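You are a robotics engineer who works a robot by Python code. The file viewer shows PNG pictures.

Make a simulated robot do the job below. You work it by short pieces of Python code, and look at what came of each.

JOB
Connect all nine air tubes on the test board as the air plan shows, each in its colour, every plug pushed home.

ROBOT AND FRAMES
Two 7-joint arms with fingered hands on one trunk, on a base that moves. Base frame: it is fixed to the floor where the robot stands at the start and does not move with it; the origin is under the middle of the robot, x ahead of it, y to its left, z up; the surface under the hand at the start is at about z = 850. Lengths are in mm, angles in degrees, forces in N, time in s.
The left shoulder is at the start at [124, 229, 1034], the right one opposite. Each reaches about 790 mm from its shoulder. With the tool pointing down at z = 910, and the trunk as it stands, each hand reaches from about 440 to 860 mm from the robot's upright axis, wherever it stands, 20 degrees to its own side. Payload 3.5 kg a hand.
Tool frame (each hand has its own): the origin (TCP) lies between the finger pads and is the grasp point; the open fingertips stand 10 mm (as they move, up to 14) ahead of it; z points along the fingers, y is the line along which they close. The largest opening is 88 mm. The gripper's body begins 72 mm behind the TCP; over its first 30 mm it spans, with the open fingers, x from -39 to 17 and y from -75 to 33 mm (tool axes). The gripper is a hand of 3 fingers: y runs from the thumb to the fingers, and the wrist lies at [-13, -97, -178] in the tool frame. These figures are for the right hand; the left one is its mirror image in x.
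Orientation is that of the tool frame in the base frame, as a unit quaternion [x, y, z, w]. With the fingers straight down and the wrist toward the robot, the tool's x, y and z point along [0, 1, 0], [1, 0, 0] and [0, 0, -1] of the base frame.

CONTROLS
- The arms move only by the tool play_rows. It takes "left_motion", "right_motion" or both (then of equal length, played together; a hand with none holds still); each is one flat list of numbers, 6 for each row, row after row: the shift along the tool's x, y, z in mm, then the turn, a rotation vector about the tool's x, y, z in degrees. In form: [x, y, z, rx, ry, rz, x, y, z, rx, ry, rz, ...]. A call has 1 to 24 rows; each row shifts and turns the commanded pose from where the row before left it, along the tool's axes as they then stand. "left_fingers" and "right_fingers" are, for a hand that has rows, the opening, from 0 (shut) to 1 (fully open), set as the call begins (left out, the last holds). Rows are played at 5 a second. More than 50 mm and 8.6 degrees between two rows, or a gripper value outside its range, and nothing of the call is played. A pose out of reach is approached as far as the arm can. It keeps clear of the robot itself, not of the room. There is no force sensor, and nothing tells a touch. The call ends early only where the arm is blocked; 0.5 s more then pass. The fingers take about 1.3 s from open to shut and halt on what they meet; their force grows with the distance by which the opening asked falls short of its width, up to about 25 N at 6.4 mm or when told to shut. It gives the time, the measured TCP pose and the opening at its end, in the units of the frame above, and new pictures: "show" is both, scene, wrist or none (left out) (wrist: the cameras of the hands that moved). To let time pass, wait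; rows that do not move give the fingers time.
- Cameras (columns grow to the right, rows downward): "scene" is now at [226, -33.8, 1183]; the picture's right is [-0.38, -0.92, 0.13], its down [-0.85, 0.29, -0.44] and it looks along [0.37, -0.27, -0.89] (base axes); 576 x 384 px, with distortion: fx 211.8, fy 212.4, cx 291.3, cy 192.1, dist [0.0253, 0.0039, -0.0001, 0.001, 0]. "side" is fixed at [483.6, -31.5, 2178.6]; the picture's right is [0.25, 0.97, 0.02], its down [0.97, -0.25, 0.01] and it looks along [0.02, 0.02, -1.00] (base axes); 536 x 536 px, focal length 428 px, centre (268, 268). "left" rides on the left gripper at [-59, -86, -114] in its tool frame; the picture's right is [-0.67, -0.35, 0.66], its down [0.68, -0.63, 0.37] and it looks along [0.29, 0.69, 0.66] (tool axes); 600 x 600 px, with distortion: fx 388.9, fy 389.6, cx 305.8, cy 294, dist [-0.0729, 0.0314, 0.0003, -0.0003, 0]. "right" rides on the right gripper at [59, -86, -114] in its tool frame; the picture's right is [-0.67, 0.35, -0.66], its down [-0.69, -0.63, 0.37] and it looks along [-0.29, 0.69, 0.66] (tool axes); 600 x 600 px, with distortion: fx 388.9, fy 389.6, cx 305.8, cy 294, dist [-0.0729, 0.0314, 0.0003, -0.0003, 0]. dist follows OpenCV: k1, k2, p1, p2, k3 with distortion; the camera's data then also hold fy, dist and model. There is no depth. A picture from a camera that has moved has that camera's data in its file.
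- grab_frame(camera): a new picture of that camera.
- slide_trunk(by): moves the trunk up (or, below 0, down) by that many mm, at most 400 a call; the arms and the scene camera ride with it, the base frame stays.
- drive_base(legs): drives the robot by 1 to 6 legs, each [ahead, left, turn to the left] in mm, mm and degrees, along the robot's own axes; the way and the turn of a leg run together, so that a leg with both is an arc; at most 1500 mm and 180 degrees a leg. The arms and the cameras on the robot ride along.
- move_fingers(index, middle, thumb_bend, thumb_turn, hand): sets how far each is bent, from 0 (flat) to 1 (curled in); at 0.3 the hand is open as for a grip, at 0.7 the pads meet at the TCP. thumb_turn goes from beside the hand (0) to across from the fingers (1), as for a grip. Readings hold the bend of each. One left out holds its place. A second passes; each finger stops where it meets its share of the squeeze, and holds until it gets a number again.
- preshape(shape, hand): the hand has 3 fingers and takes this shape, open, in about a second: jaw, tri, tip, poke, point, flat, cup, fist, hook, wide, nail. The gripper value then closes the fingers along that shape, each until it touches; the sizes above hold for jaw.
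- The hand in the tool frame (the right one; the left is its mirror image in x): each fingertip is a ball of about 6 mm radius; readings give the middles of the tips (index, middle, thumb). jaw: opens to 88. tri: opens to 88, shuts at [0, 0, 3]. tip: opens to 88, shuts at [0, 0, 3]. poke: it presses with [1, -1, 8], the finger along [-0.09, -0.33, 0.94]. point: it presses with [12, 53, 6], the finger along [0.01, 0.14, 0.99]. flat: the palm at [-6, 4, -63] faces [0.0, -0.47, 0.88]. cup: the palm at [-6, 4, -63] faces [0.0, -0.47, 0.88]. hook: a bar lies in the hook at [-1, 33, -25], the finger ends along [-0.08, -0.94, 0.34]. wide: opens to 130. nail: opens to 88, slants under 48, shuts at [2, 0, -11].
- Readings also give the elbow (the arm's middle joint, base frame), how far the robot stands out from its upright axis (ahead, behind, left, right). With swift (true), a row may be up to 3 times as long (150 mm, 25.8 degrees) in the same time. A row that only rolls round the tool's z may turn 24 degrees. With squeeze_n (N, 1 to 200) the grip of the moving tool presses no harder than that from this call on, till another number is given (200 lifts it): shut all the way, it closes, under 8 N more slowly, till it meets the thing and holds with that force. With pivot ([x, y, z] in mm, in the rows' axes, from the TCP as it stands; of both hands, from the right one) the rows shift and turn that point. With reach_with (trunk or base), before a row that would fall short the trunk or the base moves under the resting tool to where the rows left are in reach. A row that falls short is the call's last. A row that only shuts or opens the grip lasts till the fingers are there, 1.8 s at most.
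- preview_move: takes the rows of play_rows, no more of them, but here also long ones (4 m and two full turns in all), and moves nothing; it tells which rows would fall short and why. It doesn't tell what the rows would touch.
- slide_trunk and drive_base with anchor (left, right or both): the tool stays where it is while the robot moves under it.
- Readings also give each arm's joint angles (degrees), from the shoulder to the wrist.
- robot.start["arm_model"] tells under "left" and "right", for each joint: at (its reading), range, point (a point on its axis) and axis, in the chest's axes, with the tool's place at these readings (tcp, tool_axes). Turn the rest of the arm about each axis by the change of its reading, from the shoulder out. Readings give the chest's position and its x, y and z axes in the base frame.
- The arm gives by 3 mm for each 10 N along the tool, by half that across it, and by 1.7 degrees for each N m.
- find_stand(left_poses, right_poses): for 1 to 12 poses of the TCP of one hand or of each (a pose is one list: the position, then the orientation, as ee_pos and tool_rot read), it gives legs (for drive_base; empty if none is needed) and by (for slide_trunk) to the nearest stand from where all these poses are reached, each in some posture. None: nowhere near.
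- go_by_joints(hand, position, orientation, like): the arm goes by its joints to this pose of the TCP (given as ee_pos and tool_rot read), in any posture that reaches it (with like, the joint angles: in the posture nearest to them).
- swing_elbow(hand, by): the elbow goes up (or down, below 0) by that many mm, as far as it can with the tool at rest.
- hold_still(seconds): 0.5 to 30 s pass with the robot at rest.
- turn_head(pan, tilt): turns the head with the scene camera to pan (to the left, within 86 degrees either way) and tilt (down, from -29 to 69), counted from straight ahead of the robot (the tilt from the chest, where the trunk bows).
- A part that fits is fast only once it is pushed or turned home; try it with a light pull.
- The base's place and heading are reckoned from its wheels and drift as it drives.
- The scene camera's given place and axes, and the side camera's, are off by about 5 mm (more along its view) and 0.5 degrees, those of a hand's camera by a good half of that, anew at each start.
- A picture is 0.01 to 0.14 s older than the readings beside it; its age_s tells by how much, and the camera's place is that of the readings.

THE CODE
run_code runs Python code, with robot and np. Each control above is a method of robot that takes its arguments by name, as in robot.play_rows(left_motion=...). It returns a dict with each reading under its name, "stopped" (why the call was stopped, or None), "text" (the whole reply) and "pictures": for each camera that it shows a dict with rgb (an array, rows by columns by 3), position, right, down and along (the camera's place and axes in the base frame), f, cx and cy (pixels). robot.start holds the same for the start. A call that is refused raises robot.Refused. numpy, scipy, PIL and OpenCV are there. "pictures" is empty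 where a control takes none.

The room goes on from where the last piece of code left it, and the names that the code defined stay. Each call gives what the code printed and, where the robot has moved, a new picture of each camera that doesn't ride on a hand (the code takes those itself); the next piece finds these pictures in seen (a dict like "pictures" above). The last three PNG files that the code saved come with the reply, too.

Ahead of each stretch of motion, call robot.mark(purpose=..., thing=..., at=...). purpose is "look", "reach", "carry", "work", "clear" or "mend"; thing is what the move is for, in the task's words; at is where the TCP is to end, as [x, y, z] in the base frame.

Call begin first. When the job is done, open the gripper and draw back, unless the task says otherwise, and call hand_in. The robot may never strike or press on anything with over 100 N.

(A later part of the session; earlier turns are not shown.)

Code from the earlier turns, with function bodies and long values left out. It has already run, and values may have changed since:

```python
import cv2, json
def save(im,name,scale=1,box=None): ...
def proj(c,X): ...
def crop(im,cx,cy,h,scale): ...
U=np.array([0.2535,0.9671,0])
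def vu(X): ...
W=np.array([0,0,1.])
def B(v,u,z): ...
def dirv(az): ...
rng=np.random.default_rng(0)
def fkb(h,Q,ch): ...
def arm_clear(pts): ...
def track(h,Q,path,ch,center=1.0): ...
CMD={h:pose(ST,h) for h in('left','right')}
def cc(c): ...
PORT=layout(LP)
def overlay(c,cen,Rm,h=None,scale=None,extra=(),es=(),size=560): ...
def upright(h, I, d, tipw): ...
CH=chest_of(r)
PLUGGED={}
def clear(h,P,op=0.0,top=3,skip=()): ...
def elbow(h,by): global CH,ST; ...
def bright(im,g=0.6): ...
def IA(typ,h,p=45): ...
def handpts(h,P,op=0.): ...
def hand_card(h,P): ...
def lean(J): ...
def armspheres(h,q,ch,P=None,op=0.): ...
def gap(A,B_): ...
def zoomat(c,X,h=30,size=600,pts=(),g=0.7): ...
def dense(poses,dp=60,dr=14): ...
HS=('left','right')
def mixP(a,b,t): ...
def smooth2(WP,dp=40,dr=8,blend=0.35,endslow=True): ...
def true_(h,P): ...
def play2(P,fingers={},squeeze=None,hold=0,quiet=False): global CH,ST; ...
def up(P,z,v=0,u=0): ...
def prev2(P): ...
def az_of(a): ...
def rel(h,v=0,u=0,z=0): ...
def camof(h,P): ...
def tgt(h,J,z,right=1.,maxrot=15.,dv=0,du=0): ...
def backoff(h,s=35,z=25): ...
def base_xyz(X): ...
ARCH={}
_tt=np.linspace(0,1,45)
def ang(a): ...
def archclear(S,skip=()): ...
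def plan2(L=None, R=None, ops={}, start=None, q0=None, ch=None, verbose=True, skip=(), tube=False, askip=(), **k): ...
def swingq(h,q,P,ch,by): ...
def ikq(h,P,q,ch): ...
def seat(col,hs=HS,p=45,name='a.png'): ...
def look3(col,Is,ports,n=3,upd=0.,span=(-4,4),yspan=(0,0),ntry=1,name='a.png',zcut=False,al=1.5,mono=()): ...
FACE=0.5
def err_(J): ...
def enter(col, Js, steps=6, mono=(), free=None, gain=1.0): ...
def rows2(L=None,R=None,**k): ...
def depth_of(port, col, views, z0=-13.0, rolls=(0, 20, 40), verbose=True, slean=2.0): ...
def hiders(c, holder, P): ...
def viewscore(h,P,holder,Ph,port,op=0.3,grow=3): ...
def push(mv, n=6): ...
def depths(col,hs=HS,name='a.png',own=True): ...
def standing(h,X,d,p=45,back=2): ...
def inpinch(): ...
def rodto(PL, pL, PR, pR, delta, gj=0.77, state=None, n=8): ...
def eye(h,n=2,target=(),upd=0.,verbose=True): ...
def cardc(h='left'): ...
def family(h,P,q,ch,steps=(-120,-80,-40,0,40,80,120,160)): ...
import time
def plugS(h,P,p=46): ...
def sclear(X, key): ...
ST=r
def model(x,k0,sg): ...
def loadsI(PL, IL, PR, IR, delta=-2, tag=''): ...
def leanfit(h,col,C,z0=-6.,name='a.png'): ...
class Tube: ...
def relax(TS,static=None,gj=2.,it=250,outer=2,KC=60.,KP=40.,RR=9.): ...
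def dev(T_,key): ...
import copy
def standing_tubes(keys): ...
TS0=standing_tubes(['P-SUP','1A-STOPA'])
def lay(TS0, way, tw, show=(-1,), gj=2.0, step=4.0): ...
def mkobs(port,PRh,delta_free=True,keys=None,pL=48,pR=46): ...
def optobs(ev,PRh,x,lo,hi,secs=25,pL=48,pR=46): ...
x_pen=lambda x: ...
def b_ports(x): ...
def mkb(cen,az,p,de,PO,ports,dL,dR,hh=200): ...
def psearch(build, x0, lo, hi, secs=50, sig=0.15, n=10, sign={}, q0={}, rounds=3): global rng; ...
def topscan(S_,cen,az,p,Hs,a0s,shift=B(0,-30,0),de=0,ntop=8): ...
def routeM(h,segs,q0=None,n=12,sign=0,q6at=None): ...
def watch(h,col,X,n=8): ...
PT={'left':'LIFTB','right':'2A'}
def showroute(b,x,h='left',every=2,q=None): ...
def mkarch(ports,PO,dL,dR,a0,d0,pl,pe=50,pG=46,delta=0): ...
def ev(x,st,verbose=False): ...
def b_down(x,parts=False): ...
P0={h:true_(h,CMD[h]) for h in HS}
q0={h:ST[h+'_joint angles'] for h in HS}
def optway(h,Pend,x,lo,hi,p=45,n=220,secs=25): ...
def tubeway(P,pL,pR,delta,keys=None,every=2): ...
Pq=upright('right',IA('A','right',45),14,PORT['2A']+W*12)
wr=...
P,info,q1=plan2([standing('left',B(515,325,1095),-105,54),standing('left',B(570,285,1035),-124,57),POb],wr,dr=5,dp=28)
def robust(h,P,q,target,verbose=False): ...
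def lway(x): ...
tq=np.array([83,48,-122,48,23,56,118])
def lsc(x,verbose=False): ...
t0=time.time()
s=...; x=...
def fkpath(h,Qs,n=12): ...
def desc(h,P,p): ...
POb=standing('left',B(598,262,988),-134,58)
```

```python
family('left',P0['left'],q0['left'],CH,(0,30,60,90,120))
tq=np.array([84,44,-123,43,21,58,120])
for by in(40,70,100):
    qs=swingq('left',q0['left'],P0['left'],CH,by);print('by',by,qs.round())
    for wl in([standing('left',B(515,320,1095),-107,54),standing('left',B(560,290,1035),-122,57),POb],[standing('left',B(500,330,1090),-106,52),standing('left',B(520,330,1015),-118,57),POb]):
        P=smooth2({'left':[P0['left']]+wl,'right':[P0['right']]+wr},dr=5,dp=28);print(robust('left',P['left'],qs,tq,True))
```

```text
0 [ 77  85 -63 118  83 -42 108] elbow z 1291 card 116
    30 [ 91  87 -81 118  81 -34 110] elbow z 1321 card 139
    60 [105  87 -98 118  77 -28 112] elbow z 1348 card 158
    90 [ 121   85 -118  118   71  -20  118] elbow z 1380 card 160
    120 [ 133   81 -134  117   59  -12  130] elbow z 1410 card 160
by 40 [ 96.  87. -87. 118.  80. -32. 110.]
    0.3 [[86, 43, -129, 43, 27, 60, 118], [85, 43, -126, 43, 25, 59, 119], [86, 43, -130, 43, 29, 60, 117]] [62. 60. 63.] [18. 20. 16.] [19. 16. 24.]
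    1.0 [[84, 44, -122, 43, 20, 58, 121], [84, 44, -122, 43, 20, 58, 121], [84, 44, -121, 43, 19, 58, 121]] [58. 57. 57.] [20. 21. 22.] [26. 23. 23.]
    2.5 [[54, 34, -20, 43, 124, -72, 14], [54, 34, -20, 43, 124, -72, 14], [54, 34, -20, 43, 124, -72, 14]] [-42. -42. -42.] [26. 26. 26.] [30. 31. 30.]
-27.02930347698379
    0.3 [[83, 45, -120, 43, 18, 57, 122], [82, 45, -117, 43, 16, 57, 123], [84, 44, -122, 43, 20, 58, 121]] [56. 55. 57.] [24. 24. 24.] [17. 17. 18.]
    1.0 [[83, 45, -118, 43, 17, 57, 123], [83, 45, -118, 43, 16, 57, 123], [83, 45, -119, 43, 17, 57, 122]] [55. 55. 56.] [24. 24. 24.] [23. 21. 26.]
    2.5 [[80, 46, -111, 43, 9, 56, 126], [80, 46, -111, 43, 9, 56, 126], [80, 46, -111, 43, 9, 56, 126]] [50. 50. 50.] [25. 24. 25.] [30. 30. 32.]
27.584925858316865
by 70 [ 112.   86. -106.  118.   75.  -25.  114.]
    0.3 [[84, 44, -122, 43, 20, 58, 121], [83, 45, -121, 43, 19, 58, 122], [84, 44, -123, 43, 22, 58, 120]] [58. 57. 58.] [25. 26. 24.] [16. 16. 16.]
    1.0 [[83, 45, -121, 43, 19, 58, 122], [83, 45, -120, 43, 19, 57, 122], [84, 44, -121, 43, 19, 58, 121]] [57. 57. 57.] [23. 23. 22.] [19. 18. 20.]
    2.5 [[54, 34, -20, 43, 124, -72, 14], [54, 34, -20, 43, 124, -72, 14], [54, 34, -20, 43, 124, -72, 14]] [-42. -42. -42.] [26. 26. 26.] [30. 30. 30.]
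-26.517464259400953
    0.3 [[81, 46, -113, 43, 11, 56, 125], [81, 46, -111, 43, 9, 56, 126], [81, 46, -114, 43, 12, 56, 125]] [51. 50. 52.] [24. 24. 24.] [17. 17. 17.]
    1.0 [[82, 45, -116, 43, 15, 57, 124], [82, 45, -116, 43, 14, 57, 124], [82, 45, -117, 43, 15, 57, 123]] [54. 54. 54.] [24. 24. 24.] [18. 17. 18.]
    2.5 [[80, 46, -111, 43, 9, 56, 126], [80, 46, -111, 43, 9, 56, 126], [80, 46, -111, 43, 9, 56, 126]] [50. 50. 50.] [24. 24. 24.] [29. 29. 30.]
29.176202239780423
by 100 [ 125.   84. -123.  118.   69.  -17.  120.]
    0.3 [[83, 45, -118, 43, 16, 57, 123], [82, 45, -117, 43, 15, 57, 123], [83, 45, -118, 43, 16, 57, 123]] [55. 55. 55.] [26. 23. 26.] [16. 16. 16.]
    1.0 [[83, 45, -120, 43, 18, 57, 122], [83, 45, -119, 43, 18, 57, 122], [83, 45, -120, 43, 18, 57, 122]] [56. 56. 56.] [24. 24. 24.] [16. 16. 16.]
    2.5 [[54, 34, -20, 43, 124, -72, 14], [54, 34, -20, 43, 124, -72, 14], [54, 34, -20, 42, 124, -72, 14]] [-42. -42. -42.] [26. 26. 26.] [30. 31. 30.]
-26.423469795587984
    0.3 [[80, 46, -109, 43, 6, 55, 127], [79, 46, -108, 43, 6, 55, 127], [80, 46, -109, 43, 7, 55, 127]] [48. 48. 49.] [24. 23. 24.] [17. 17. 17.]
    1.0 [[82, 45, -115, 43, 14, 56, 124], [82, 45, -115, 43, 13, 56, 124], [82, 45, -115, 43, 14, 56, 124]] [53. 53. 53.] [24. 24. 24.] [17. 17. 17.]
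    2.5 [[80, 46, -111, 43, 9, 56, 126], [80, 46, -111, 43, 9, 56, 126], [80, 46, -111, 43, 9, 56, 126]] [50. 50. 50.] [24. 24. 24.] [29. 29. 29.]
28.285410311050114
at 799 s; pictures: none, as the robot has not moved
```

```python
robot.mark(purpose='carry',thing='blue plug to port 2A',at=base_xyz(Pq[0]))
elbow('left',55);q0={h:ST[h+'_joint angles'] for h in HS}
wl=[standing('left',B(500,330,1090),-106,52),standing('left',B(520,330,1015),-118,57),POb]
P,info,q1=plan2(wl,wr,dr=5,dp=28);print(robust('left',P['left'],q0['left'],tq,True));tubeway(P,58,45,-3)
k_=int(np.argmin([np.linalg.norm(p_[0]-wl[1][0]) for p_ in P['left']]));print(k_,len(P['left']))
Pa={h:P[h][:k_+1] for h in HS};Prest={h:P[h][k_:] for h in HS}
if prev2(Pa) and info['left']['card']>35: play2(Pa);print(cardc(),ST['left_fingertips'],ST['right_fingertips'])
```

```text
left vu [ 488.8  312.1 1191.2] meas-cmd(vu) [-0.5 -1.5  0.2] rot [ 0.1 -0.1  0.1] w 8.6 q [100  87 -91 118  78 -30 112] elbow [ 398.2  746.  1339.2] t 800.0 stopped: None
   left {'err': 0.0, 'mg': 25, 'ez': 1209, 'card': 55, 'self': 215, 'clear': ('index/lift', 89.3, 15), 'q': [82, 44, -118, 42, 16, 57, 123], 'arch': (64, '1A-STOPA', 8), 'archend': 98}
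   right {'err': 0.0, 'mg': 29, 'ez': 1014, 'card': 93, 'self': 93, 'clear': ('index/plug3A', 15.3, 15), 'q': [46, 6, -34, 73, 10, -75, 130], 'arch': (10, '3A-GRIPA', 15), 'archend': 10}
   {'gap': (169, 13), 'rows': 15}
    0.3 [[82, 44, -117, 42, 16, 57, 123], [81, 45, -115, 42, 13, 57, 124], [83, 44, -119, 42, 18, 57, 122]] [55. 53. 56.] [25. 24. 25.] [17. 17. 17.]
    1.0 [[82, 44, -118, 42, 16, 57, 123], [82, 44, -117, 42, 15, 57, 123], [82, 44, -118, 42, 17, 57, 123]] [55. 55. 56.] [25. 25. 25.] [21. 20. 23.]
    2.5 [[80, 45, -111, 42, 9, 56, 126], [80, 45, -111, 42, 9, 56, 126], [80, 45, -111, 42, 9, 56, 126]] [50. 50. 50.] [25. 25. 25.] [30. 30. 31.]
29.34843697168879
  R [ 424.  116. 1184.] L [ 490.  315. 1184.] hinge [-11. -10.] side [-4. -0.] tw 5 149 1A-STOPA 
  R [ 435.  115. 1149.] L [ 493.  320. 1155.] hinge [ -8. -10.] side [-6. -1.] tw 9 120 1A-STOPA 
  R [ 446.  113. 1114.] L [ 497.  326. 1126.] hinge [ -6. -11.] side [-8. -2.] tw 12 89 1A-STOPA 
  R [ 454.  112. 1073.] L [ 502.  331. 1093.] hinge [ -2. -11.] side [-8. -2.] tw 16 59 1A-STOPA 
  R [ 451.  115. 1020.] L [ 511.  332. 1054.] hinge [  2. -13.] side [-6. -4.] tw 17 38 1A-STOPA 
  R [452. 117. 969.] L [ 532.  322. 1018.] hinge [  5. -14.] side [-5. -5.] tw 17 35 1A-STOPA 
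  R [472. 112. 950.] L [ 570.  289. 1001.] hinge [  1. -18.] side [-4. -3.] tw 15 23 1A-STOPA 
  R [488. 109. 940.] L [600. 263. 991.] hinge [ -2. -20.] side [-4. -2.] tw 12 21 1A-STOPA 
11 16
every row is in reach
left vu [ 533.   322.5 1017.9] meas-cmd(vu) [1.2 0.4 1. ] rot [-0.2  0.1 -0.1] w 7.4 q [ 76  75 -96  97  32  10 120] elbow [ 429.   711.8 1253. ] t 803.4 stopped: None
right vu [451.1 118.  968.1] meas-cmd(vu) [-8.1 -0.3 10.6] rot [ 0.1 -0.3 -0.2] w 11.2 q [ 53  21 -52  90  28 -91 153] elbow [  38.7   54.  1052.2] t 803.4 stopped: None
85.78805662515464 [[0.8, 12.5, 3.4], [5.8, -0.8, -49.7], [-0.8, -10.3, 3.7]] [[2.9, 10.5, 2.8], [-7.7, -2.3, -48.3], [2.3, -12.6, 2.2]]
at 804 s; pictures: scene, side
```

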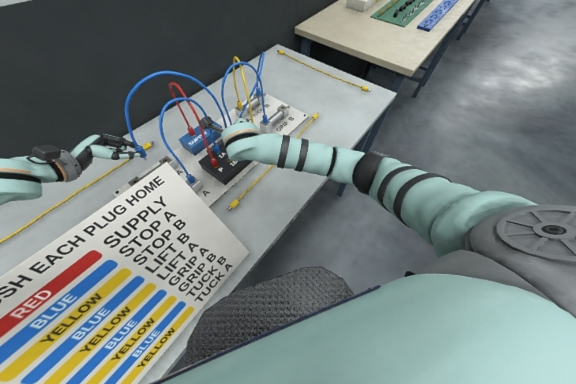

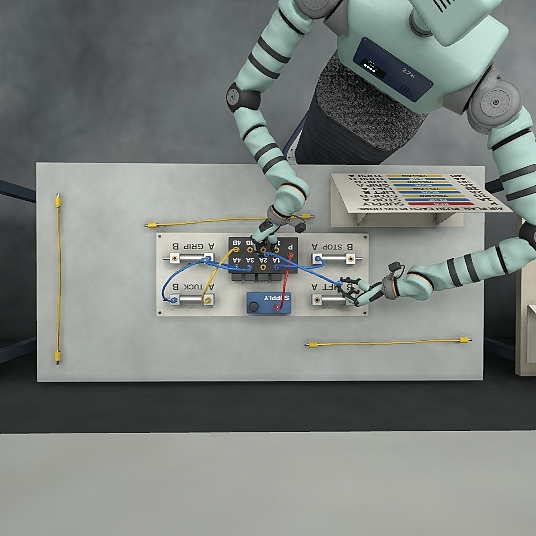

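```python
C={h:eye(h,2,('2A','LIFTB'),upd=1.) for h in HS};Is=seat('b',HS,50,name=None);inpinch()
Pq=upright('right',IA('A','right',Is['right']['p']),14,PORT['2A']+W*9)
P,info,q1=plan2([POb],[Pq],dr=4,dp=22)
if prev2(P) and info['left']['card']>35:
    play2(P);print(cardc(),ST['left_fingertips'],ST['right_fingertips'])
    Js=look3('b',{'right':Is['right']},PT,3,upd=1.,span=(-8,4),yspan=(-4,4),ntry=2)
    save(np.hstack([Js['right']['pic']['rgb'],Js['right']['pic2']['rgb']]),'b.png')
```

```text
left fix by 1B 2B LIFTB true-cmd [1.2 0.5 1. ]
right fix by 1B 2A 2B GRIPB true-cmd [-7.6 -0.6 11.1]
left pads off their flats (deg) [-9. -5.] along [-0.6 -2.2] pitch 59 sup 0.76
right pads off their flats (deg) [-10.   9.] along [-3.6 -2.1] pitch 40 sup 0.81
left centre-pinch in tool [1.4 0.5 1.9] along 2.2 yaw 0.9
right centre-pinch in tool [-1.1 -0.3  0.7] along 1.3 yaw -3.9
   left {'err': 0.0, 'mg': 36, 'ez': 1203, 'card': 50, 'self': 220, 'clear': ('index/lift', 89.3, 6), 'q': [80, 45, -111, 43, 9, 56, 126], 'arch': (68, '1A-STOPA', 1), 'archend': 99}
   right {'err': 0.0, 'mg': 24, 'ez': 1035, 'card': 92, 'self': 107, 'clear': ('index/plug3A', 13.8, 6), 'q': [50, 7, -38, 71, 17, -80, 133], 'arch': (2, 'P-SUP', 6), 'archend': 2}
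   {'gap': (161, 6), 'rows': 6}
every row is in reach
left vu [599.5 263.  991.5] meas-cmd(vu) [1.1 0.1 1.3] rot [ 0.  -0.2 -0.3] w 7.9 q [  82   47 -113   46   12   54  125] elbow [ 437.8  568.7 1211.2] t 805.3 stopped: None
right vu [487.9 108.4 936.4] meas-cmd(vu) [-8.1 -1.2 10.8] rot [-0.2 -0.1 -0. ] w 10.2 q [ 58  16 -54  73  28 -81 146] elbow [  68.7   69.3 1071.9] t 805.3 stopped: None
56.19842399794702 [[0.8, 12.5, 3.4], [5.8, -0.8, -49.7], [-0.8, -10.3, 3.7]] [[2.9, 10.5, 2.8], [-7.7, -2.3, -48.3], [1.2, -13.0, 2.1]]
right tip-2A [1.9 0.7 9.9] (coarse [ 1.9  0.7 10. ] ) lean [2.5 2.5] p 37.3 yaw -1.8 along 2.3 sup [0.83 0.75] med 0.22 true-cmd [-7.4 -1.1 11.4] nfix 5 5
at 806 s; pictures: scene, side, a.png, b.png
```

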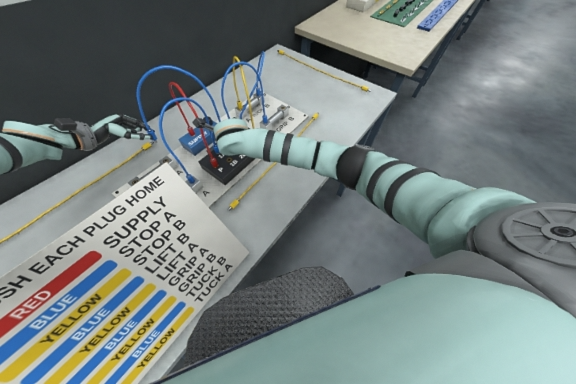

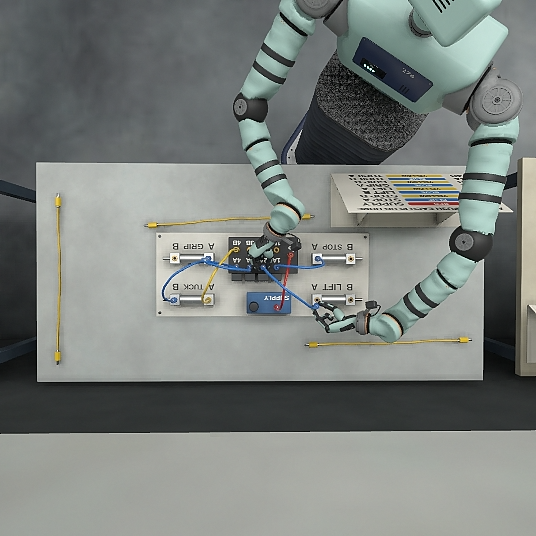

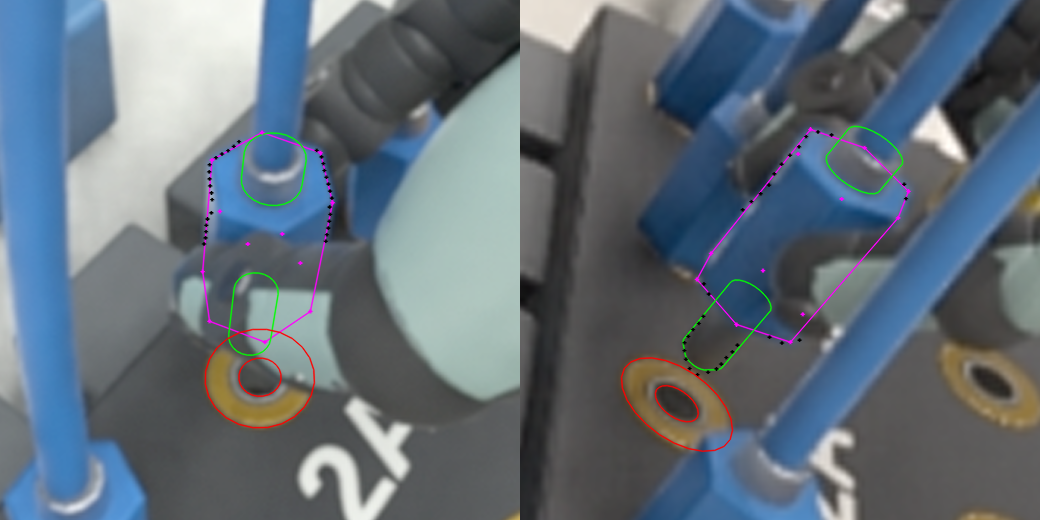

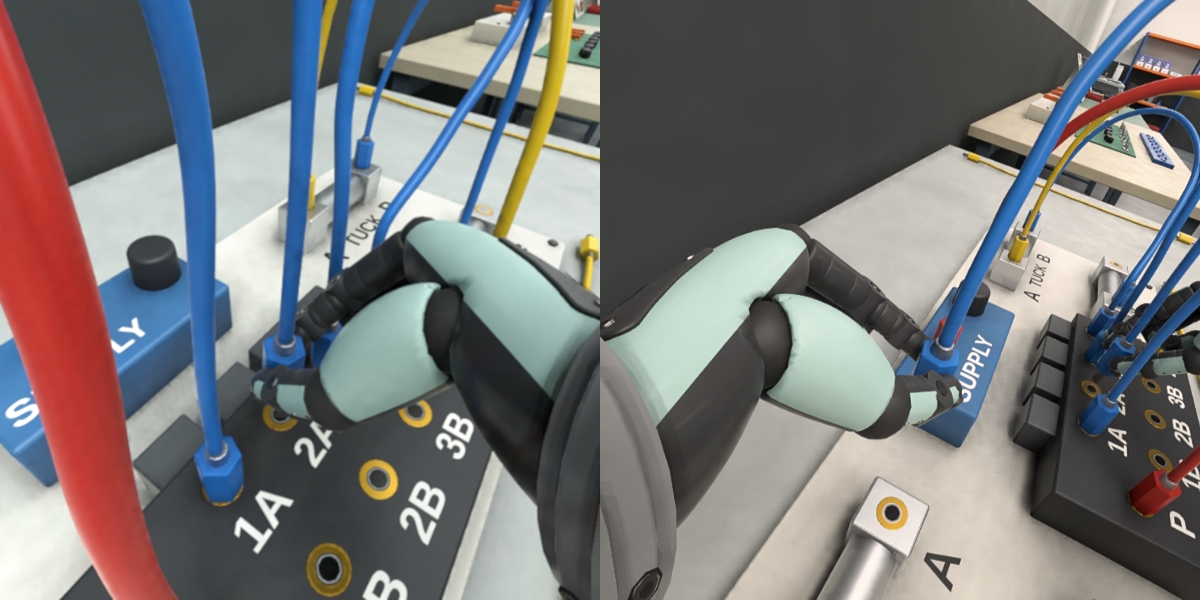

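```python
robot.mark(purpose='work',thing='blue plug into port 2A',at=base_xyz(tgt('right',Js['right'],-13,1.)[0]))
Js,ok=enter('b',Js,3,free={});print(ok,ST['right_fingertips'],archclear(handpts('right',true_('right',CMD['right']),0.1)))
```

```text
right hover
right tip-2A [0.1 0.9 2. ] (coarse [0.1 0.9 2.2] ) lean [0.2 0.6] p 36.7 yaw -2.3 along 2.2 sup [0.83 0.82] med 0.16 true-cmd [-7.3 -0.7 11.4] nfix 5 5
   right in
right tip-2A [ 0.  -0.2  0.3] (coarse [-0.   0.1  0.3] ) lean [ 0.1 -0.5] p 37.2 yaw -1.3 along 1.9 sup [0.84 0.88] med 0.09 true-cmd [-7.2 -0.4 12.6] nfix 5 5
   right slide
right tip-2A [ 0.4  0.4 -0.7] (coarse [ 0.4  0.5 -0.6] ) lean [ 0.3 -0. ] p 36.8 yaw -1.7 along 1.9 sup [0.83 0.85] med 0.13 true-cmd [-6.9 -0.3 11.7] nfix 4 5
True [[2.9, 10.5, 2.8], [-7.7, -2.3, -48.3], [1.2, -13.0, 2.1]] (-3.124611285183768, 'P-SUP')
at 810 s; pictures: scene, side, a.png
```

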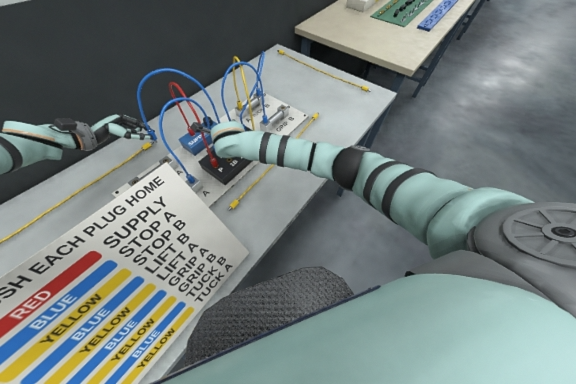

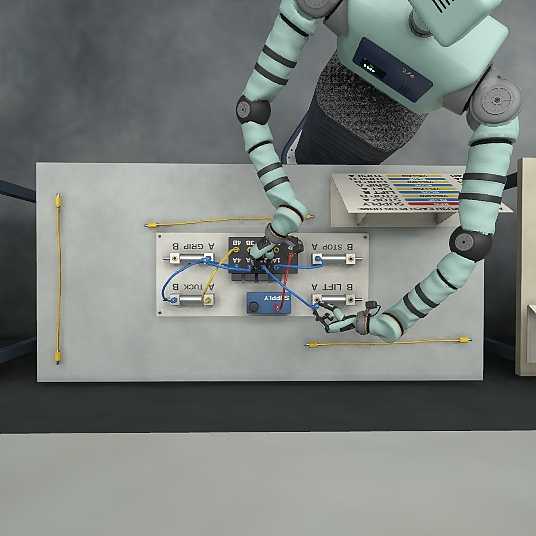

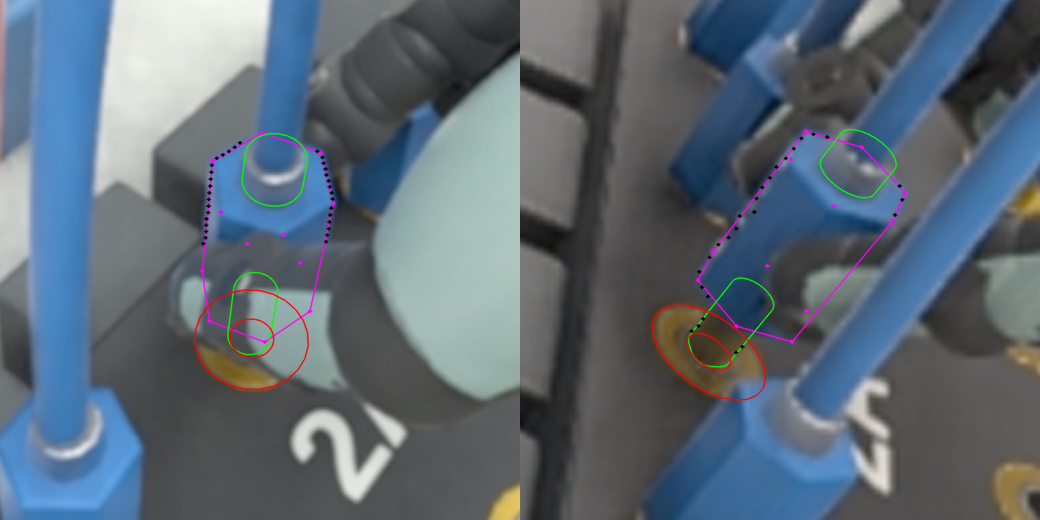

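```python
def seal(h,col,Js,dz=4.4):
    w=[rel(h,0,0,-dz/2),rel(h,0,0,-dz)];rows2(*[w if k==h else None for k in HS],quiet=True)
    Js=look3(col,{h:Js[h]},PT,3,span=(0,0),zcut=True);return Js,err_(Js[h])
Js,(e,z,ln)=seal('right','b',Js,4.8)
if z<-3 and ln<4:
    l_=lean(Js['right']);print(clear('right',rel('right',0,0,-12),0.1,3));push({'right':(l_[0]*0.4,l_[1]*0.4,19.0)});print(ST['right_fingertips'])
    D=depths('b',('right',))
```

```text
right tip-2A [ 0.6  0.1 -3. ] (coarse [ 0.5  0.2 -3. ] ) lean [ 1.4 -1.1] p 36.1 yaw -0.5 along 1.4 sup [0.86 0.83] med 0.11 true-cmd [-7.4  0.  13.6] nfix 4 5
[('index/plug3A', 3.2), ('thumb/manifold', 4.8), ('index/manifold', 4.9)]
right vu [488.9 108.1 909.2] meas-cmd(vu) [-7.  -1.  18.4] rot [-0.2  0.2 -0.2] w 8.9 q [ 58  13 -56  67  25 -79 145] elbow [  74.2   82.3 1066.4] t 811.8 stopped: None
[[1.2, 10.9, 3.5], [-7.7, -2.3, -48.3], [4.1, -9.7, 2.5]]
2A depth 12.9 lean [-0.2  1.4] sup 0.80 med 0.21 [18, 32]
    right true-cmd [-7.9 -0.3 20. ] nfix 3 3
at 812 s; pictures: scene, side, a.png
```

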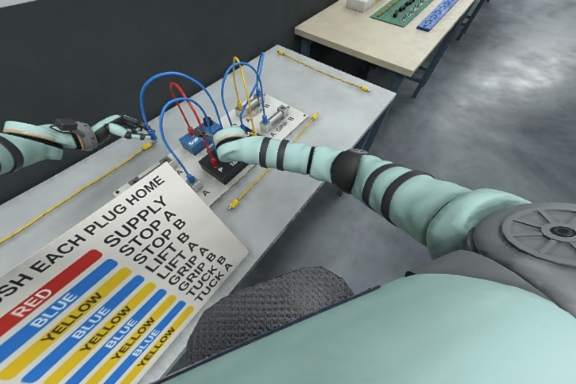

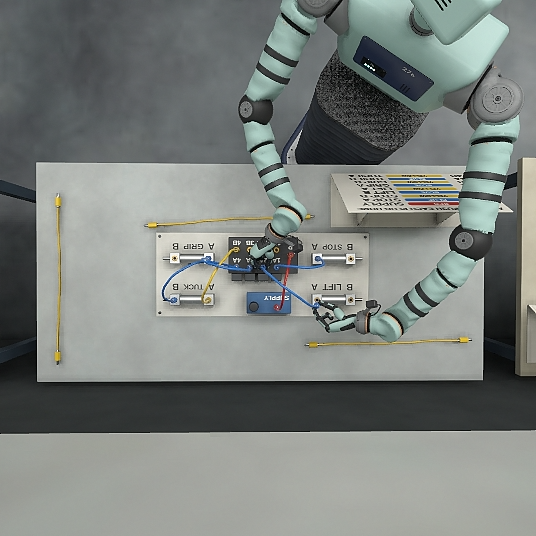

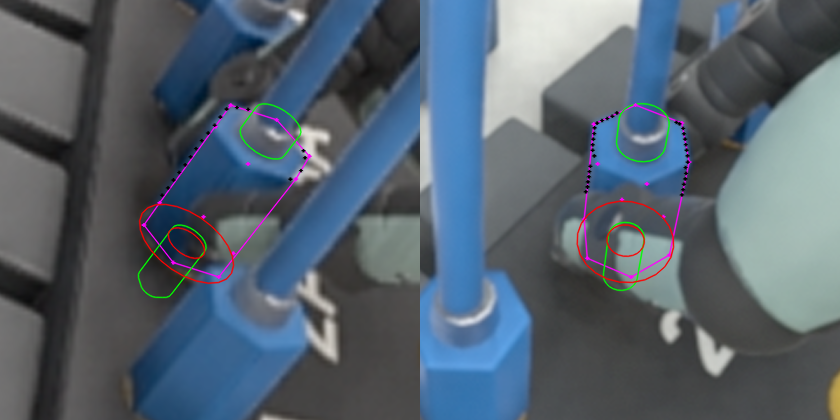

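```python
rows2(None,[rel('right',0,0,z) for z in(4.5,9,12.5)]);print(ST['right_fingertips'])
D=depths('b',('right',));PLUGGED['2A']='b'
A=PORT['2A']+W*13.5;P0={h:true_(h,CMD[h]) for h in HS};q0={h:ST[h+'_joint angles'] for h in HS}
for name,way in(('direct',[B(598,262,988),B(594,330,965),PORT['LIFTB']+W*33,PORT['LIFTB']+W*13.5]),('far',[B(598,262,988),B(625,320,965),B(615,360,940),PORT['LIFTB']+W*33,PORT['LIFTB']+W*13.5])):
    print(name);res=lay(TS0,[(A,x) for x in way],lambda ch:73+2*ang(ch+110.5))
    for T_ in res[-2][0]: print('      ',[vu(x).round().astype(int).tolist() for x in T_.X()[::3]])
    if name=='direct': RESB=res
```

```text
right vu [488.7 110.  913.2] meas-cmd(vu) [-7.3  0.9  9.9] rot [-0.2 -0.1  0.1] w 8.8 q [ 59  14 -57  68  27 -81 146] elbow [  77.6   80.7 1068.2] t 812.8 stopped: None
[[1.2, 10.9, 3.5], [-7.7, -2.3, -48.3], [1.1, -11.1, 2.5]]
2A depth 12.3 lean [0.3 1.2] sup 0.83 med 0.15 [19, 32]
    right true-cmd [-7.1  0.1 10.8] nfix 4 3
direct
  R [490. 110. 910.] L [594. 330. 965.] pull on top R [-5. 12.] L [-13. -18.] tw 16 [(0, 2, [519, 206, 1098], 164)]
  R [490. 110. 910.] L [588. 376. 928.] pull on top R [-10.  32.] L [-27. -23.] tw 19 [(0, 2, [491, 210, 1056], 438), (1, 2, [475, 144, 1009], 53)]
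  R [490. 110. 910.] L [588. 376. 908.] pull on top R [-10.  34.] L [-27. -22.] tw 20 [(0, 2, [491, 214, 1050], 486), (1, 2, [475, 144, 1007], 67)]
       [[454, 192, 928], [457, 195, 972], [468, 203, 1014], [488, 210, 1052], [517, 212, 1084], [557, 205, 1101], [596, 190, 1092], [620, 172, 1059], [623, 159, 1018], [615, 152, 975], [610, 150, 932]]
       [[490, 150, 928], [484, 147, 971], [474, 144, 1014], [466, 150, 1057], [464, 174, 1093], [470, 213, 1109], [478, 253, 1093], [480, 276, 1056], [476, 281, 1013], [468, 277, 970], [464, 274, 926]]
       [[490, 110, 928], [488, 118, 971], [483, 140, 1009], [481, 172, 1039], [485, 210, 1060], [498, 250, 1069], [518, 289, 1065], [542, 323, 1050], [564, 351, 1024], [581, 369, 988], [588, 376, 946]]
far
  R [490. 110. 910.] L [625. 320. 965.] pull on top R [3. 9.] L [-12. -21.] tw 13 [(0, 2, [548, 205, 1099], 185)]
  R [490. 110. 910.] L [615. 360. 940.] pull on top R [14. 20.] L [-10. -30.] tw 17 [(0, 2, [562, 236, 1078], 366)]
  R [490. 110. 910.] L [588. 376. 928.] pull on top R [ 8. 29.] L [-12. -27.] tw 19 [(0, 2, [539, 259, 1071], 441)]
  R [490. 110. 910.] L [588. 376. 908.] pull on top R [-10.  34.] L [-27. -22.] tw 20 [(0, 2, [491, 214, 1050], 486), (1, 2, [475, 144, 1007], 67)]
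       [[454, 192, 928], [452, 199, 971], [456, 218, 1010], [474, 242, 1043], [508, 258, 1064], [551, 257, 1072], [589, 237, 1066], [612, 207, 1045], [618, 177, 1013], [614, 157, 975], [610, 150, 932]]
       [[490, 150, 928], [485, 147, 972], [477, 143, 1015], [472, 149, 1058], [472, 173, 1094], [478, 213, 1109], [484, 253, 1093], [484, 275, 1056], [478, 280, 1012], [469, 277, 970], [464, 274, 926]]
       [[490, 110, 928], [492, 118, 971], [498, 138, 1010], [506, 167, 1041], [518, 202, 1065], [532, 242, 1078], [548, 282, 1075], [563, 319, 1056], [576, 348, 1027], [585, 368, 989], [588, 376, 946]]
at 813 s; pictures: scene, side, a.png
```

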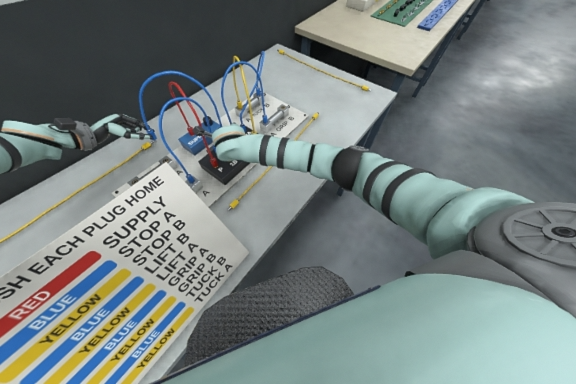

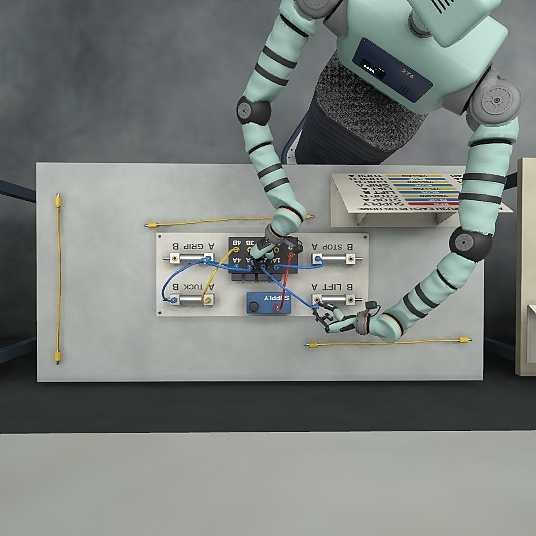

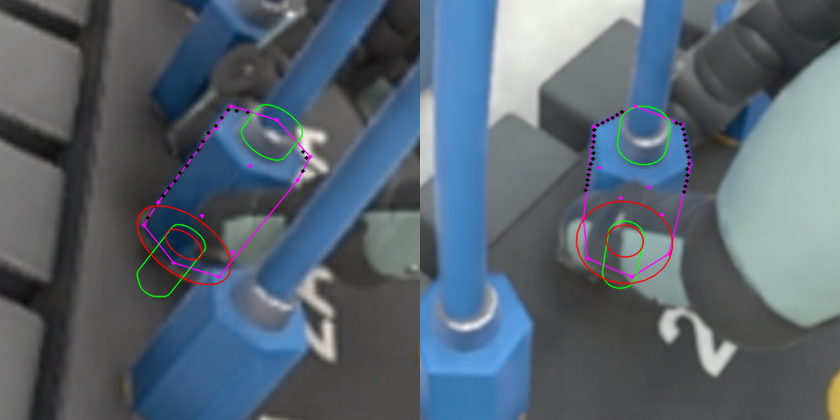

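```python
for rep in range(2):
    C={h:eye(h,4,('2A','2B','3B','1B'),verbose=False) for h in HS};print(C['left']['fixed'],C['right']['fixed'])
    hid=hiders(C['left'],'right',C['right']['tool'])
    for port in('2A','1A'):
        depth_of(port,'b',[(C['left'],hid),(C['right'],'own')]);depth_of(port,'b',[(C['left'],hid)],slean=0.7);depth_of(port,'b',[(C['right'],'own')],slean=0.7)
save(np.hstack([zoomat(C[h],PORT['2A']+W*12+U*15,60,750) for h in HS]),'b.png')
```

```text
['1B', '2B', 'LIFTA'] ['1B', '2B', '3B', 'GRIPB']
2A depth 11.2 lean [1.2 0.7] sup 0.62 med 0.34 [2, 25]
2A depth 18.0 lean [-0.  0.] sup 0.79 med 0.11 [16]
2A depth 11.4 lean [0.3 0.2] sup 0.82 med 0.36 [26]
1A depth 12.2 lean [0.6 0.6] sup 0.79 med 0.15 [0, 76]
1A depth 12.3 lean [-0.  0.] sup 0.63 med 9.00 [0]
1A depth 12.2 lean [0.4 0.4] sup 0.95 med 0.17 [76]
['1B', '2B', 'LIFTA'] ['1B', '2B', '3B', 'GRIPB']
2A depth 11.2 lean [1.2 0.6] sup 0.61 med 0.42 [2, 22]
2A depth 14.7 lean [-0.  0.] sup 0.79 med 0.13 [16]
2A depth 12.0 lean [0.5 0.3] sup 0.82 med 0.33 [32]
1A depth 12.2 lean [0.5 0.6] sup 0.78 med 0.15 [0, 76]
1A depth 12.6 lean [-0.  0.] sup 0.30 med 9.00 [0]
1A depth 12.2 lean [0.4 0.4] sup 0.94 med 0.18 [76]
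at 813 s; pictures: b.png
```

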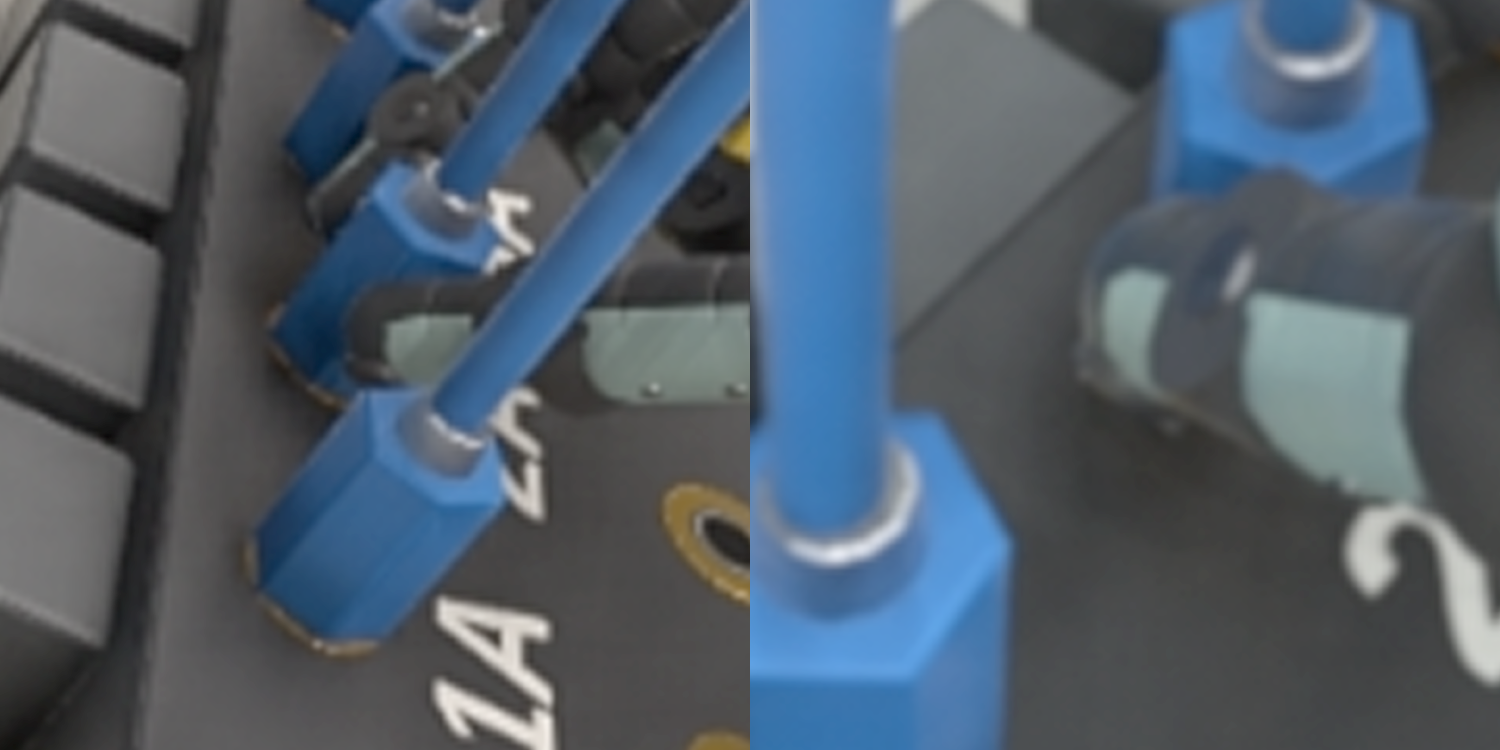

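```python
def homeview(c,port,corner,depth=13.0,size=640,half=22):
    Rw=np.stack([dirv(corner),np.cross(-W,dirv(corner)),-W],1);cw=PORT[port]+W*(26.55-depth);k=cc(c);h=half*k['f']/((cw-k['position'])@k['along']);d=dict(c);d['rgb']=bright(c['rgb'],0.7)
    ring=PORT[port]+W*FACE+8.3*np.array([dirv(a) for a in range(0,360,10)]);ctr=proj(k,cw+Rw[:,2]*5)
    return np.vstack([overlay(d,cw-0*W,Rw,h=h*1.25,extra=[ring],size=size),cv2.resize(crop(d,ctr[0],ctr[1],h*1.25,size/2/h/1.25),(size,size))])
c=eye('left',8,('2A','2B','3B','1B'),verbose=False)
save(np.hstack([homeview(c,'1A',41),homeview(c,'2A',15)]),'b.png')
```

```text
at 813 s; pictures: b.png
```

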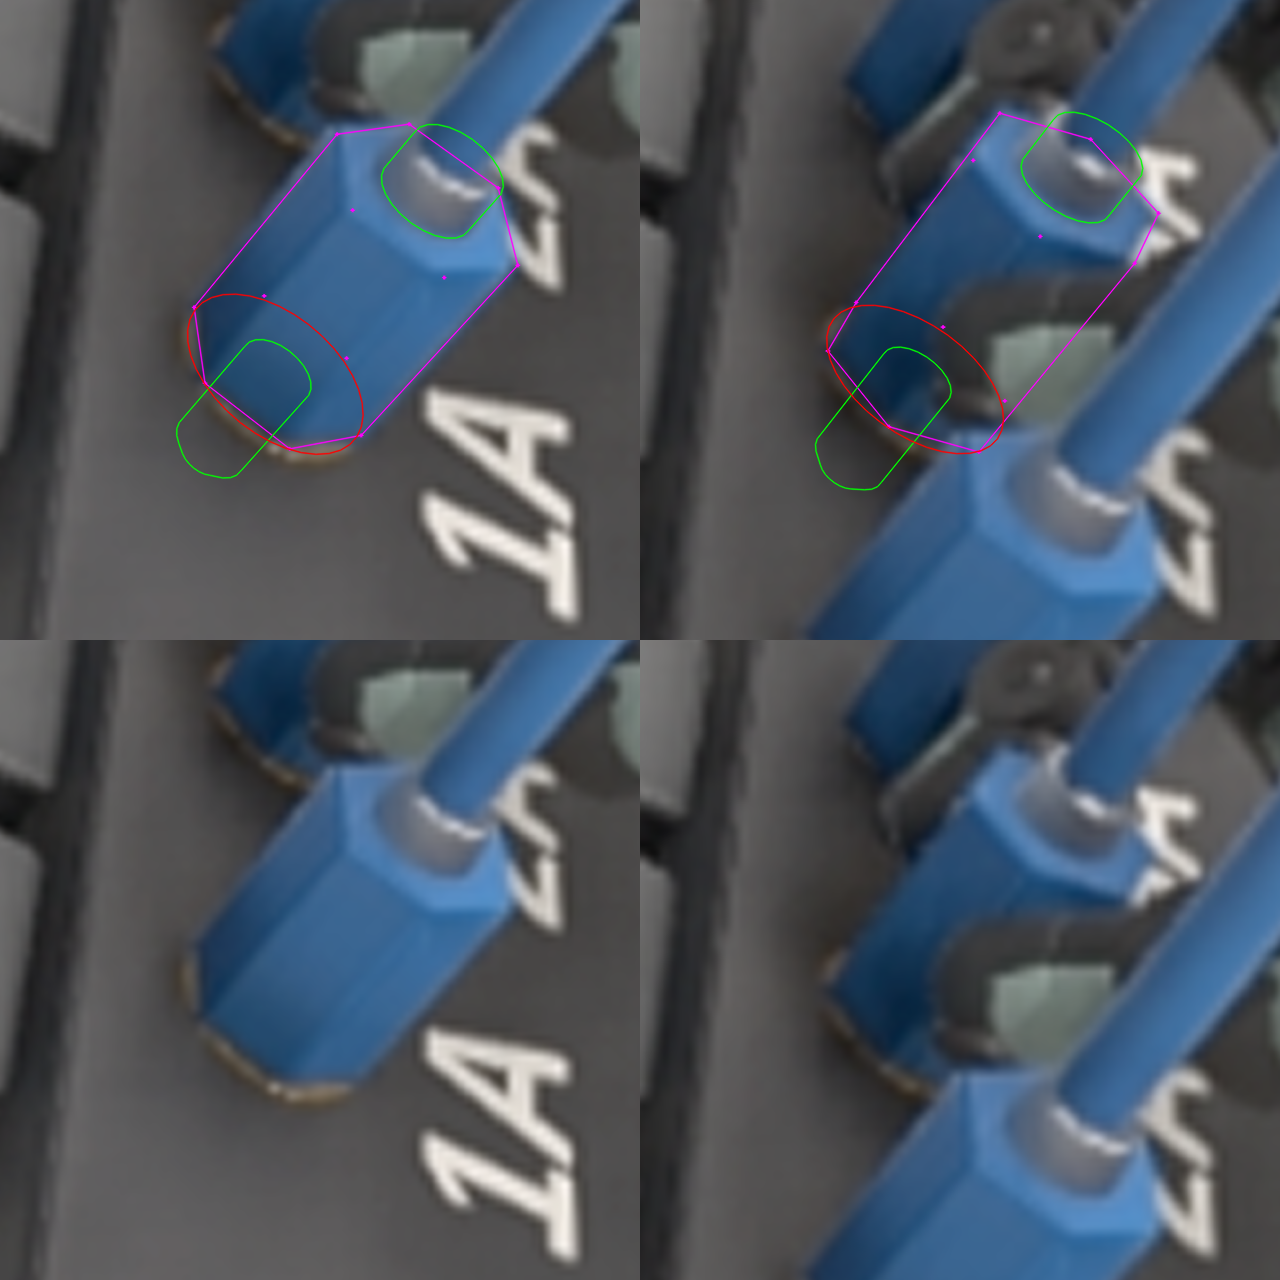

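```python
def rs(T_): X=T_.X();return np.array([np.interp(_tt,np.linspace(0,1,len(X)),X[:,j]) for j in range(3)]).T
A_now=copy.deepcopy(ARCH);Tp=RESB[-2][0]
ARCH['P-SUP']['X']=rs(Tp[0]);ARCH['2A-LIFTB']=dict(X=rs(Tp[2]),col='b',a='2A',b='LIFTB')
for dL in(-115,-125,-135):
    Pq=standing('left',PORT['LIFTB']+W*30,dL,58);T=track('left',q0['left'],dense([P0['left'],up(Pq,30),Pq,up(Pq,-19)],25,5),CH);print(dL,T['Q'][0].round(),T['card'][0].round(),clear('left',up(Pq,-17),0.3,2))
Pq=standing('left',PORT['LIFTB']+W*30,-122,58)
def obs2(h,holder,Ph,port,X0,dr_,n=1500,span=(110,130,110),pr=(30,70),op=0.25,top=8,minarch=15,q=None):
    own=camof(holder,Ph)['position'];ro=PORT[port]-own;ro/=np.linalg.norm(ro);out=[];Pn=true_(h,CMD[h]);q=ST[h+'_joint angles'] if q is None else q
    for i in range(n):
        X=X0+B(*(rng.uniform(-1,1,3)*span));d=rng.uniform(*dr_);p=rng.uniform(*pr);P=standing(h,X,d,p);k=cc(camof(h,P));u_=proj(k,PORT[port]+W*20)
        if u_.min()<40 or u_.max()>560 or (PORT[port]-k['position'])@k['along']<50: continue
        S=handpts(h,P,op)
        if archclear(S)[0]<minarch or hand_card(h,P)<30 or clear(h,P,op,1)[0][1]<14: continue
        v_,dist,az,dip=viewscore(h,P,holder,Ph,port,op)
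        if v_<0.8 or gap(S,handpts(holder,Ph))<30: continue
        r2=(PORT[port]-k['position'])/dist;verg=np.degrees(np.arccos(ro@r2));out.append((v_*np.sin(np.radians(min(verg,70)))*min(1,270/dist)-0.0003*np.linalg.norm(P[0]-Pn[0]),v_,vu(X).round(),round(d),round(p),round(dist),round(az),round(dip),round(verg),P))
    out.sort(key=lambda o:-o[0]);res=[]
    for o in out:
        P=o[-1];T=track(h,q,dense([Pn,P],50,12),CH);ac=archclear(armspheres(h,T['Q'][0],CH,P,op))[0]
        if T['err'][0]>1 or T['mg'][0]<10 or arm_clear(fkb(h,T['Q'],CH)[2])[0]<20 or T['Q'][0][1]<3 or ac<10: continue
        res.append(o);print(np.round(o[:2],2),*o[2:-1],'arch',round(ac),'card',round(hand_card(h,P)),T['Q'][0].round())
        if len(res)>=top: break
    return res
res=obs2('right','left',Pq,'LIFTB',B(450,250,1040),(20,110),n=5000)
```

```text
-115 [ 59.  66. -91.  73.  29.  27. 109.] 20.0 [('index/lift', 9.0), ('thumb/lift', 9.4)]
-125 [ 63.  61. -98.  61.  13.  44. 114.] 20.0 [('index/lift', 8.8), ('thumb/lift', 9.1)]
-135 [ 64.  54. -99.  45.  -1.  63. 114.] 8.0 [('index/lift', 8.7), ('thumb/lift', 9.0)]
[0.69 0.98] [428. 251. 944.] 54 47 334 23 32 67 arch 21 card 32 [ 48.  23. -55.  95.  35. -56. 111.]
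[0.68 0.98] [420. 252. 934.] 79 42 343 28 30 72 arch 15 card 65 [ 63.  31. -69.  85.  72. -35.  69.]
[0.65 0.98] [408. 302. 943.] 89 64 348 30 27 75 arch 20 card 75 [  88.   25. -116.   76.   56.   31.   93.]
[0.64 0.98] [404. 281. 931.] 53 68 356 20 23 72 arch 36 card 38 [ 34.  21. -53.  96.  11. -31. 119.]
[0.64 0.98] [381. 327. 931.] 94 66 350 26 24 75 arch 45 card 61 [  86.   23. -116.   76.   50.   34.   94.]
[0.63 0.98] [415. 251. 962.] 70 37 353 24 35 66 arch 28 card 42 [ 58.  28. -59.  95.  58. -56.  89.]
[0.63 0.98] [417. 242. 963.] 47 63 365 24 29 70 arch 31 card 58 [ 38.  23. -50. 101.  18. -46. 123.]
[0.63 0.98] [436. 256. 979.] 57 47 348 24 37 64 arch 19 card 37 [ 52.  24. -54.  96.  43. -57. 108.]
at 813 s; pictures: none, as the robot has not moved
```

```python
Is.update(seat('b',('left',),60));pl=Is['left']['p']
for X_,d,p in((B(420,250,945),66,46),(B(422,248,942),72,44),(B(418,245,945),62,48)):
    Po=standing('right',X_,d,p);print(np.round(viewscore('right',Po,'left',Pq,'LIFTB',0.25),2),archclear(handpts('right',Po,0.25)),round(hand_card('right',Po)),clear('right',Po,0.25,1),proj(cc(camof('right',Po)),PORT['LIFTB']).round())
Po=standing('right',B(420,250,945),66,46)
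Pl=upright('left',IA('A','left',pl),-120,PORT['LIFTB']+W*9)
wl=[mixP(P0['left'],Pl,0.15),up(mixP(P0['left'],Pl,0.6),12),up(Pl,20),Pl];wr=[backoff('right',34,14),standing('right',B(412,115,950),28,40),standing('right',B(402,190,952),52,44),Po]
P,info,q1=plan2(wl,wr,ops={'right':0.23,'left':0.1},dr=5,dp=25,skip=('plug2A',),askip=('2A-LIFTB',))
print([(round(archclear(handpts('right',p_,0.23),('2A-LIFTB',))[0]),clear('right',p_,0.23,1,('plug2A',))[0][1]) for p_ in P['right']]);print(clear('right',P0['right'],0.23,3,('plug2A',)))
```

```text
left pads off their flats (deg) [-0. -5.] along [-1.5 -1.7] pitch 61 sup 0.56
[  0.98 347.2   26.18  30.66] (21.686203078946, 'P-SUP') 55 [('index/plugSTOPA', 29.6)] [129. 249.]
[  0.98 346.18  27.97  30.48] (16.123750018444785, 'P-SUP') 63 [('index/plugSTOPA', 26.9)] [147. 232.]
[  0.98 350.33  26.15  30.04] (22.56787800445217, 'P-SUP') 57 [('index/plugP', 34.7)] [111. 263.]
   left {'err': 0.0, 'mg': 36, 'ez': 1184, 'card': 30, 'self': 224, 'clear': ('index/lift', 32.2, 13), 'q': [63, 66, -95, 69, 20, 37, 114], 'arch': (96, 'P-SUP', 1), 'archend': 149}
   right {'err': 0.0, 'mg': 29, 'ez': 1018, 'card': 55, 'self': 132, 'clear': ('index/plug3A', 3.7, 1), 'q': [47, 24, -50, 93, 52, -51, 85], 'arch': (10, '3A-GRIPA', 1), 'archend': 22}
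   {'gap': (146, 0), 'rows': 13}
[(5, 1.3), (10, 3.7), (24, 17.7), (41, 34.7), (50, 42.9), (62, 47.5), (62, 49.5), (57, 50.1), (46, 42.5), (35, 33.6), (27, 28.5), (23, 24.7), (21, 33.0), (22, 29.9)]
[('index/plug3A', 1.3), ('thumb/plug1A', 8.9), ('thumb/manifold', 10.1)]
at 813 s; pictures: a.png
```

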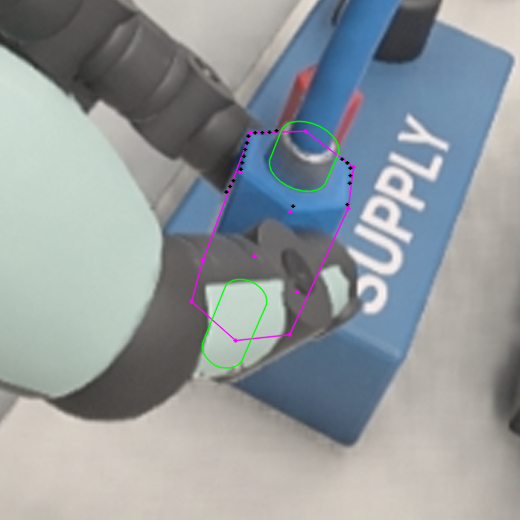

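```python
robot.mark(purpose='clear',thing='blue plug in 2A',at=base_xyz(Po[0]))
rows2(None,[rel('right',0,0,-0.5)],fingers={'right':0.23},hold=2,quiet=True);print(ST['right_grip_width'],ST['right_fingertips'])
wr[0]=backoff('right',34,14);P,info,q1=plan2(wl,wr,ops={'right':0.23,'left':0.1},dr=5,dp=25,skip=('plug2A',),askip=('2A-LIFTB',),verbose=False)
if prev2(P):
    robot.mark(purpose='carry',thing='blue plug to port LIFT B',at=base_xyz(Pl[0]))
    play2(P);print(cardc(),ST['left_fingertips'])
    Js=look3('b',{'left':Is['left']},PT,3,upd=1.,span=(-4,16),yspan=(-4,4),ntry=2)
    save(np.hstack([Js['left']['pic']['rgb'],Js['left']['pic2']['rgb']]),'b.png')
```

```text
21.5 [[-0.2, 15.6, 3.3], [-6.8, -4.3, -41.9], [0.7, -17.4, 2.0]]
every row is in reach
left vu [589.  376.6 934.1] meas-cmd(vu) [ 0.4 -1.  -0.1] rot [ 0.3 -0.1 -0. ] w 7.8 q [  66   66 -100   70   26   39  110] elbow [ 429.7  690.8 1196.5] t 817.6 stopped: None
right vu [418.5 249.9 948.5] meas-cmd(vu) [-8.1  0.9 11.3] rot [-0.1 -0.2 -0.2] w 19.2 q [ 60  32 -68  94  46 -40 103] elbow [  28.9   10.9 1098.3] t 817.6 stopped: None
40.15943616849451 [[-0.1, 11.2, 4.7], [5.8, -0.8, -49.7], [-0.8, -10.3, 3.7]]
left tip-LIFTB [1.1 2.2 8.7] (coarse [1.1 2.1 8.7] ) lean [ 2.4 10. ] p 71.0 yaw -2.7 along 3.7 sup [0.83 0.89] med 0.19 true-cmd [ 0.9 -0.8  0.2] nfix 2 3
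at 818 s; pictures: scene, side, a.png, b.png
```

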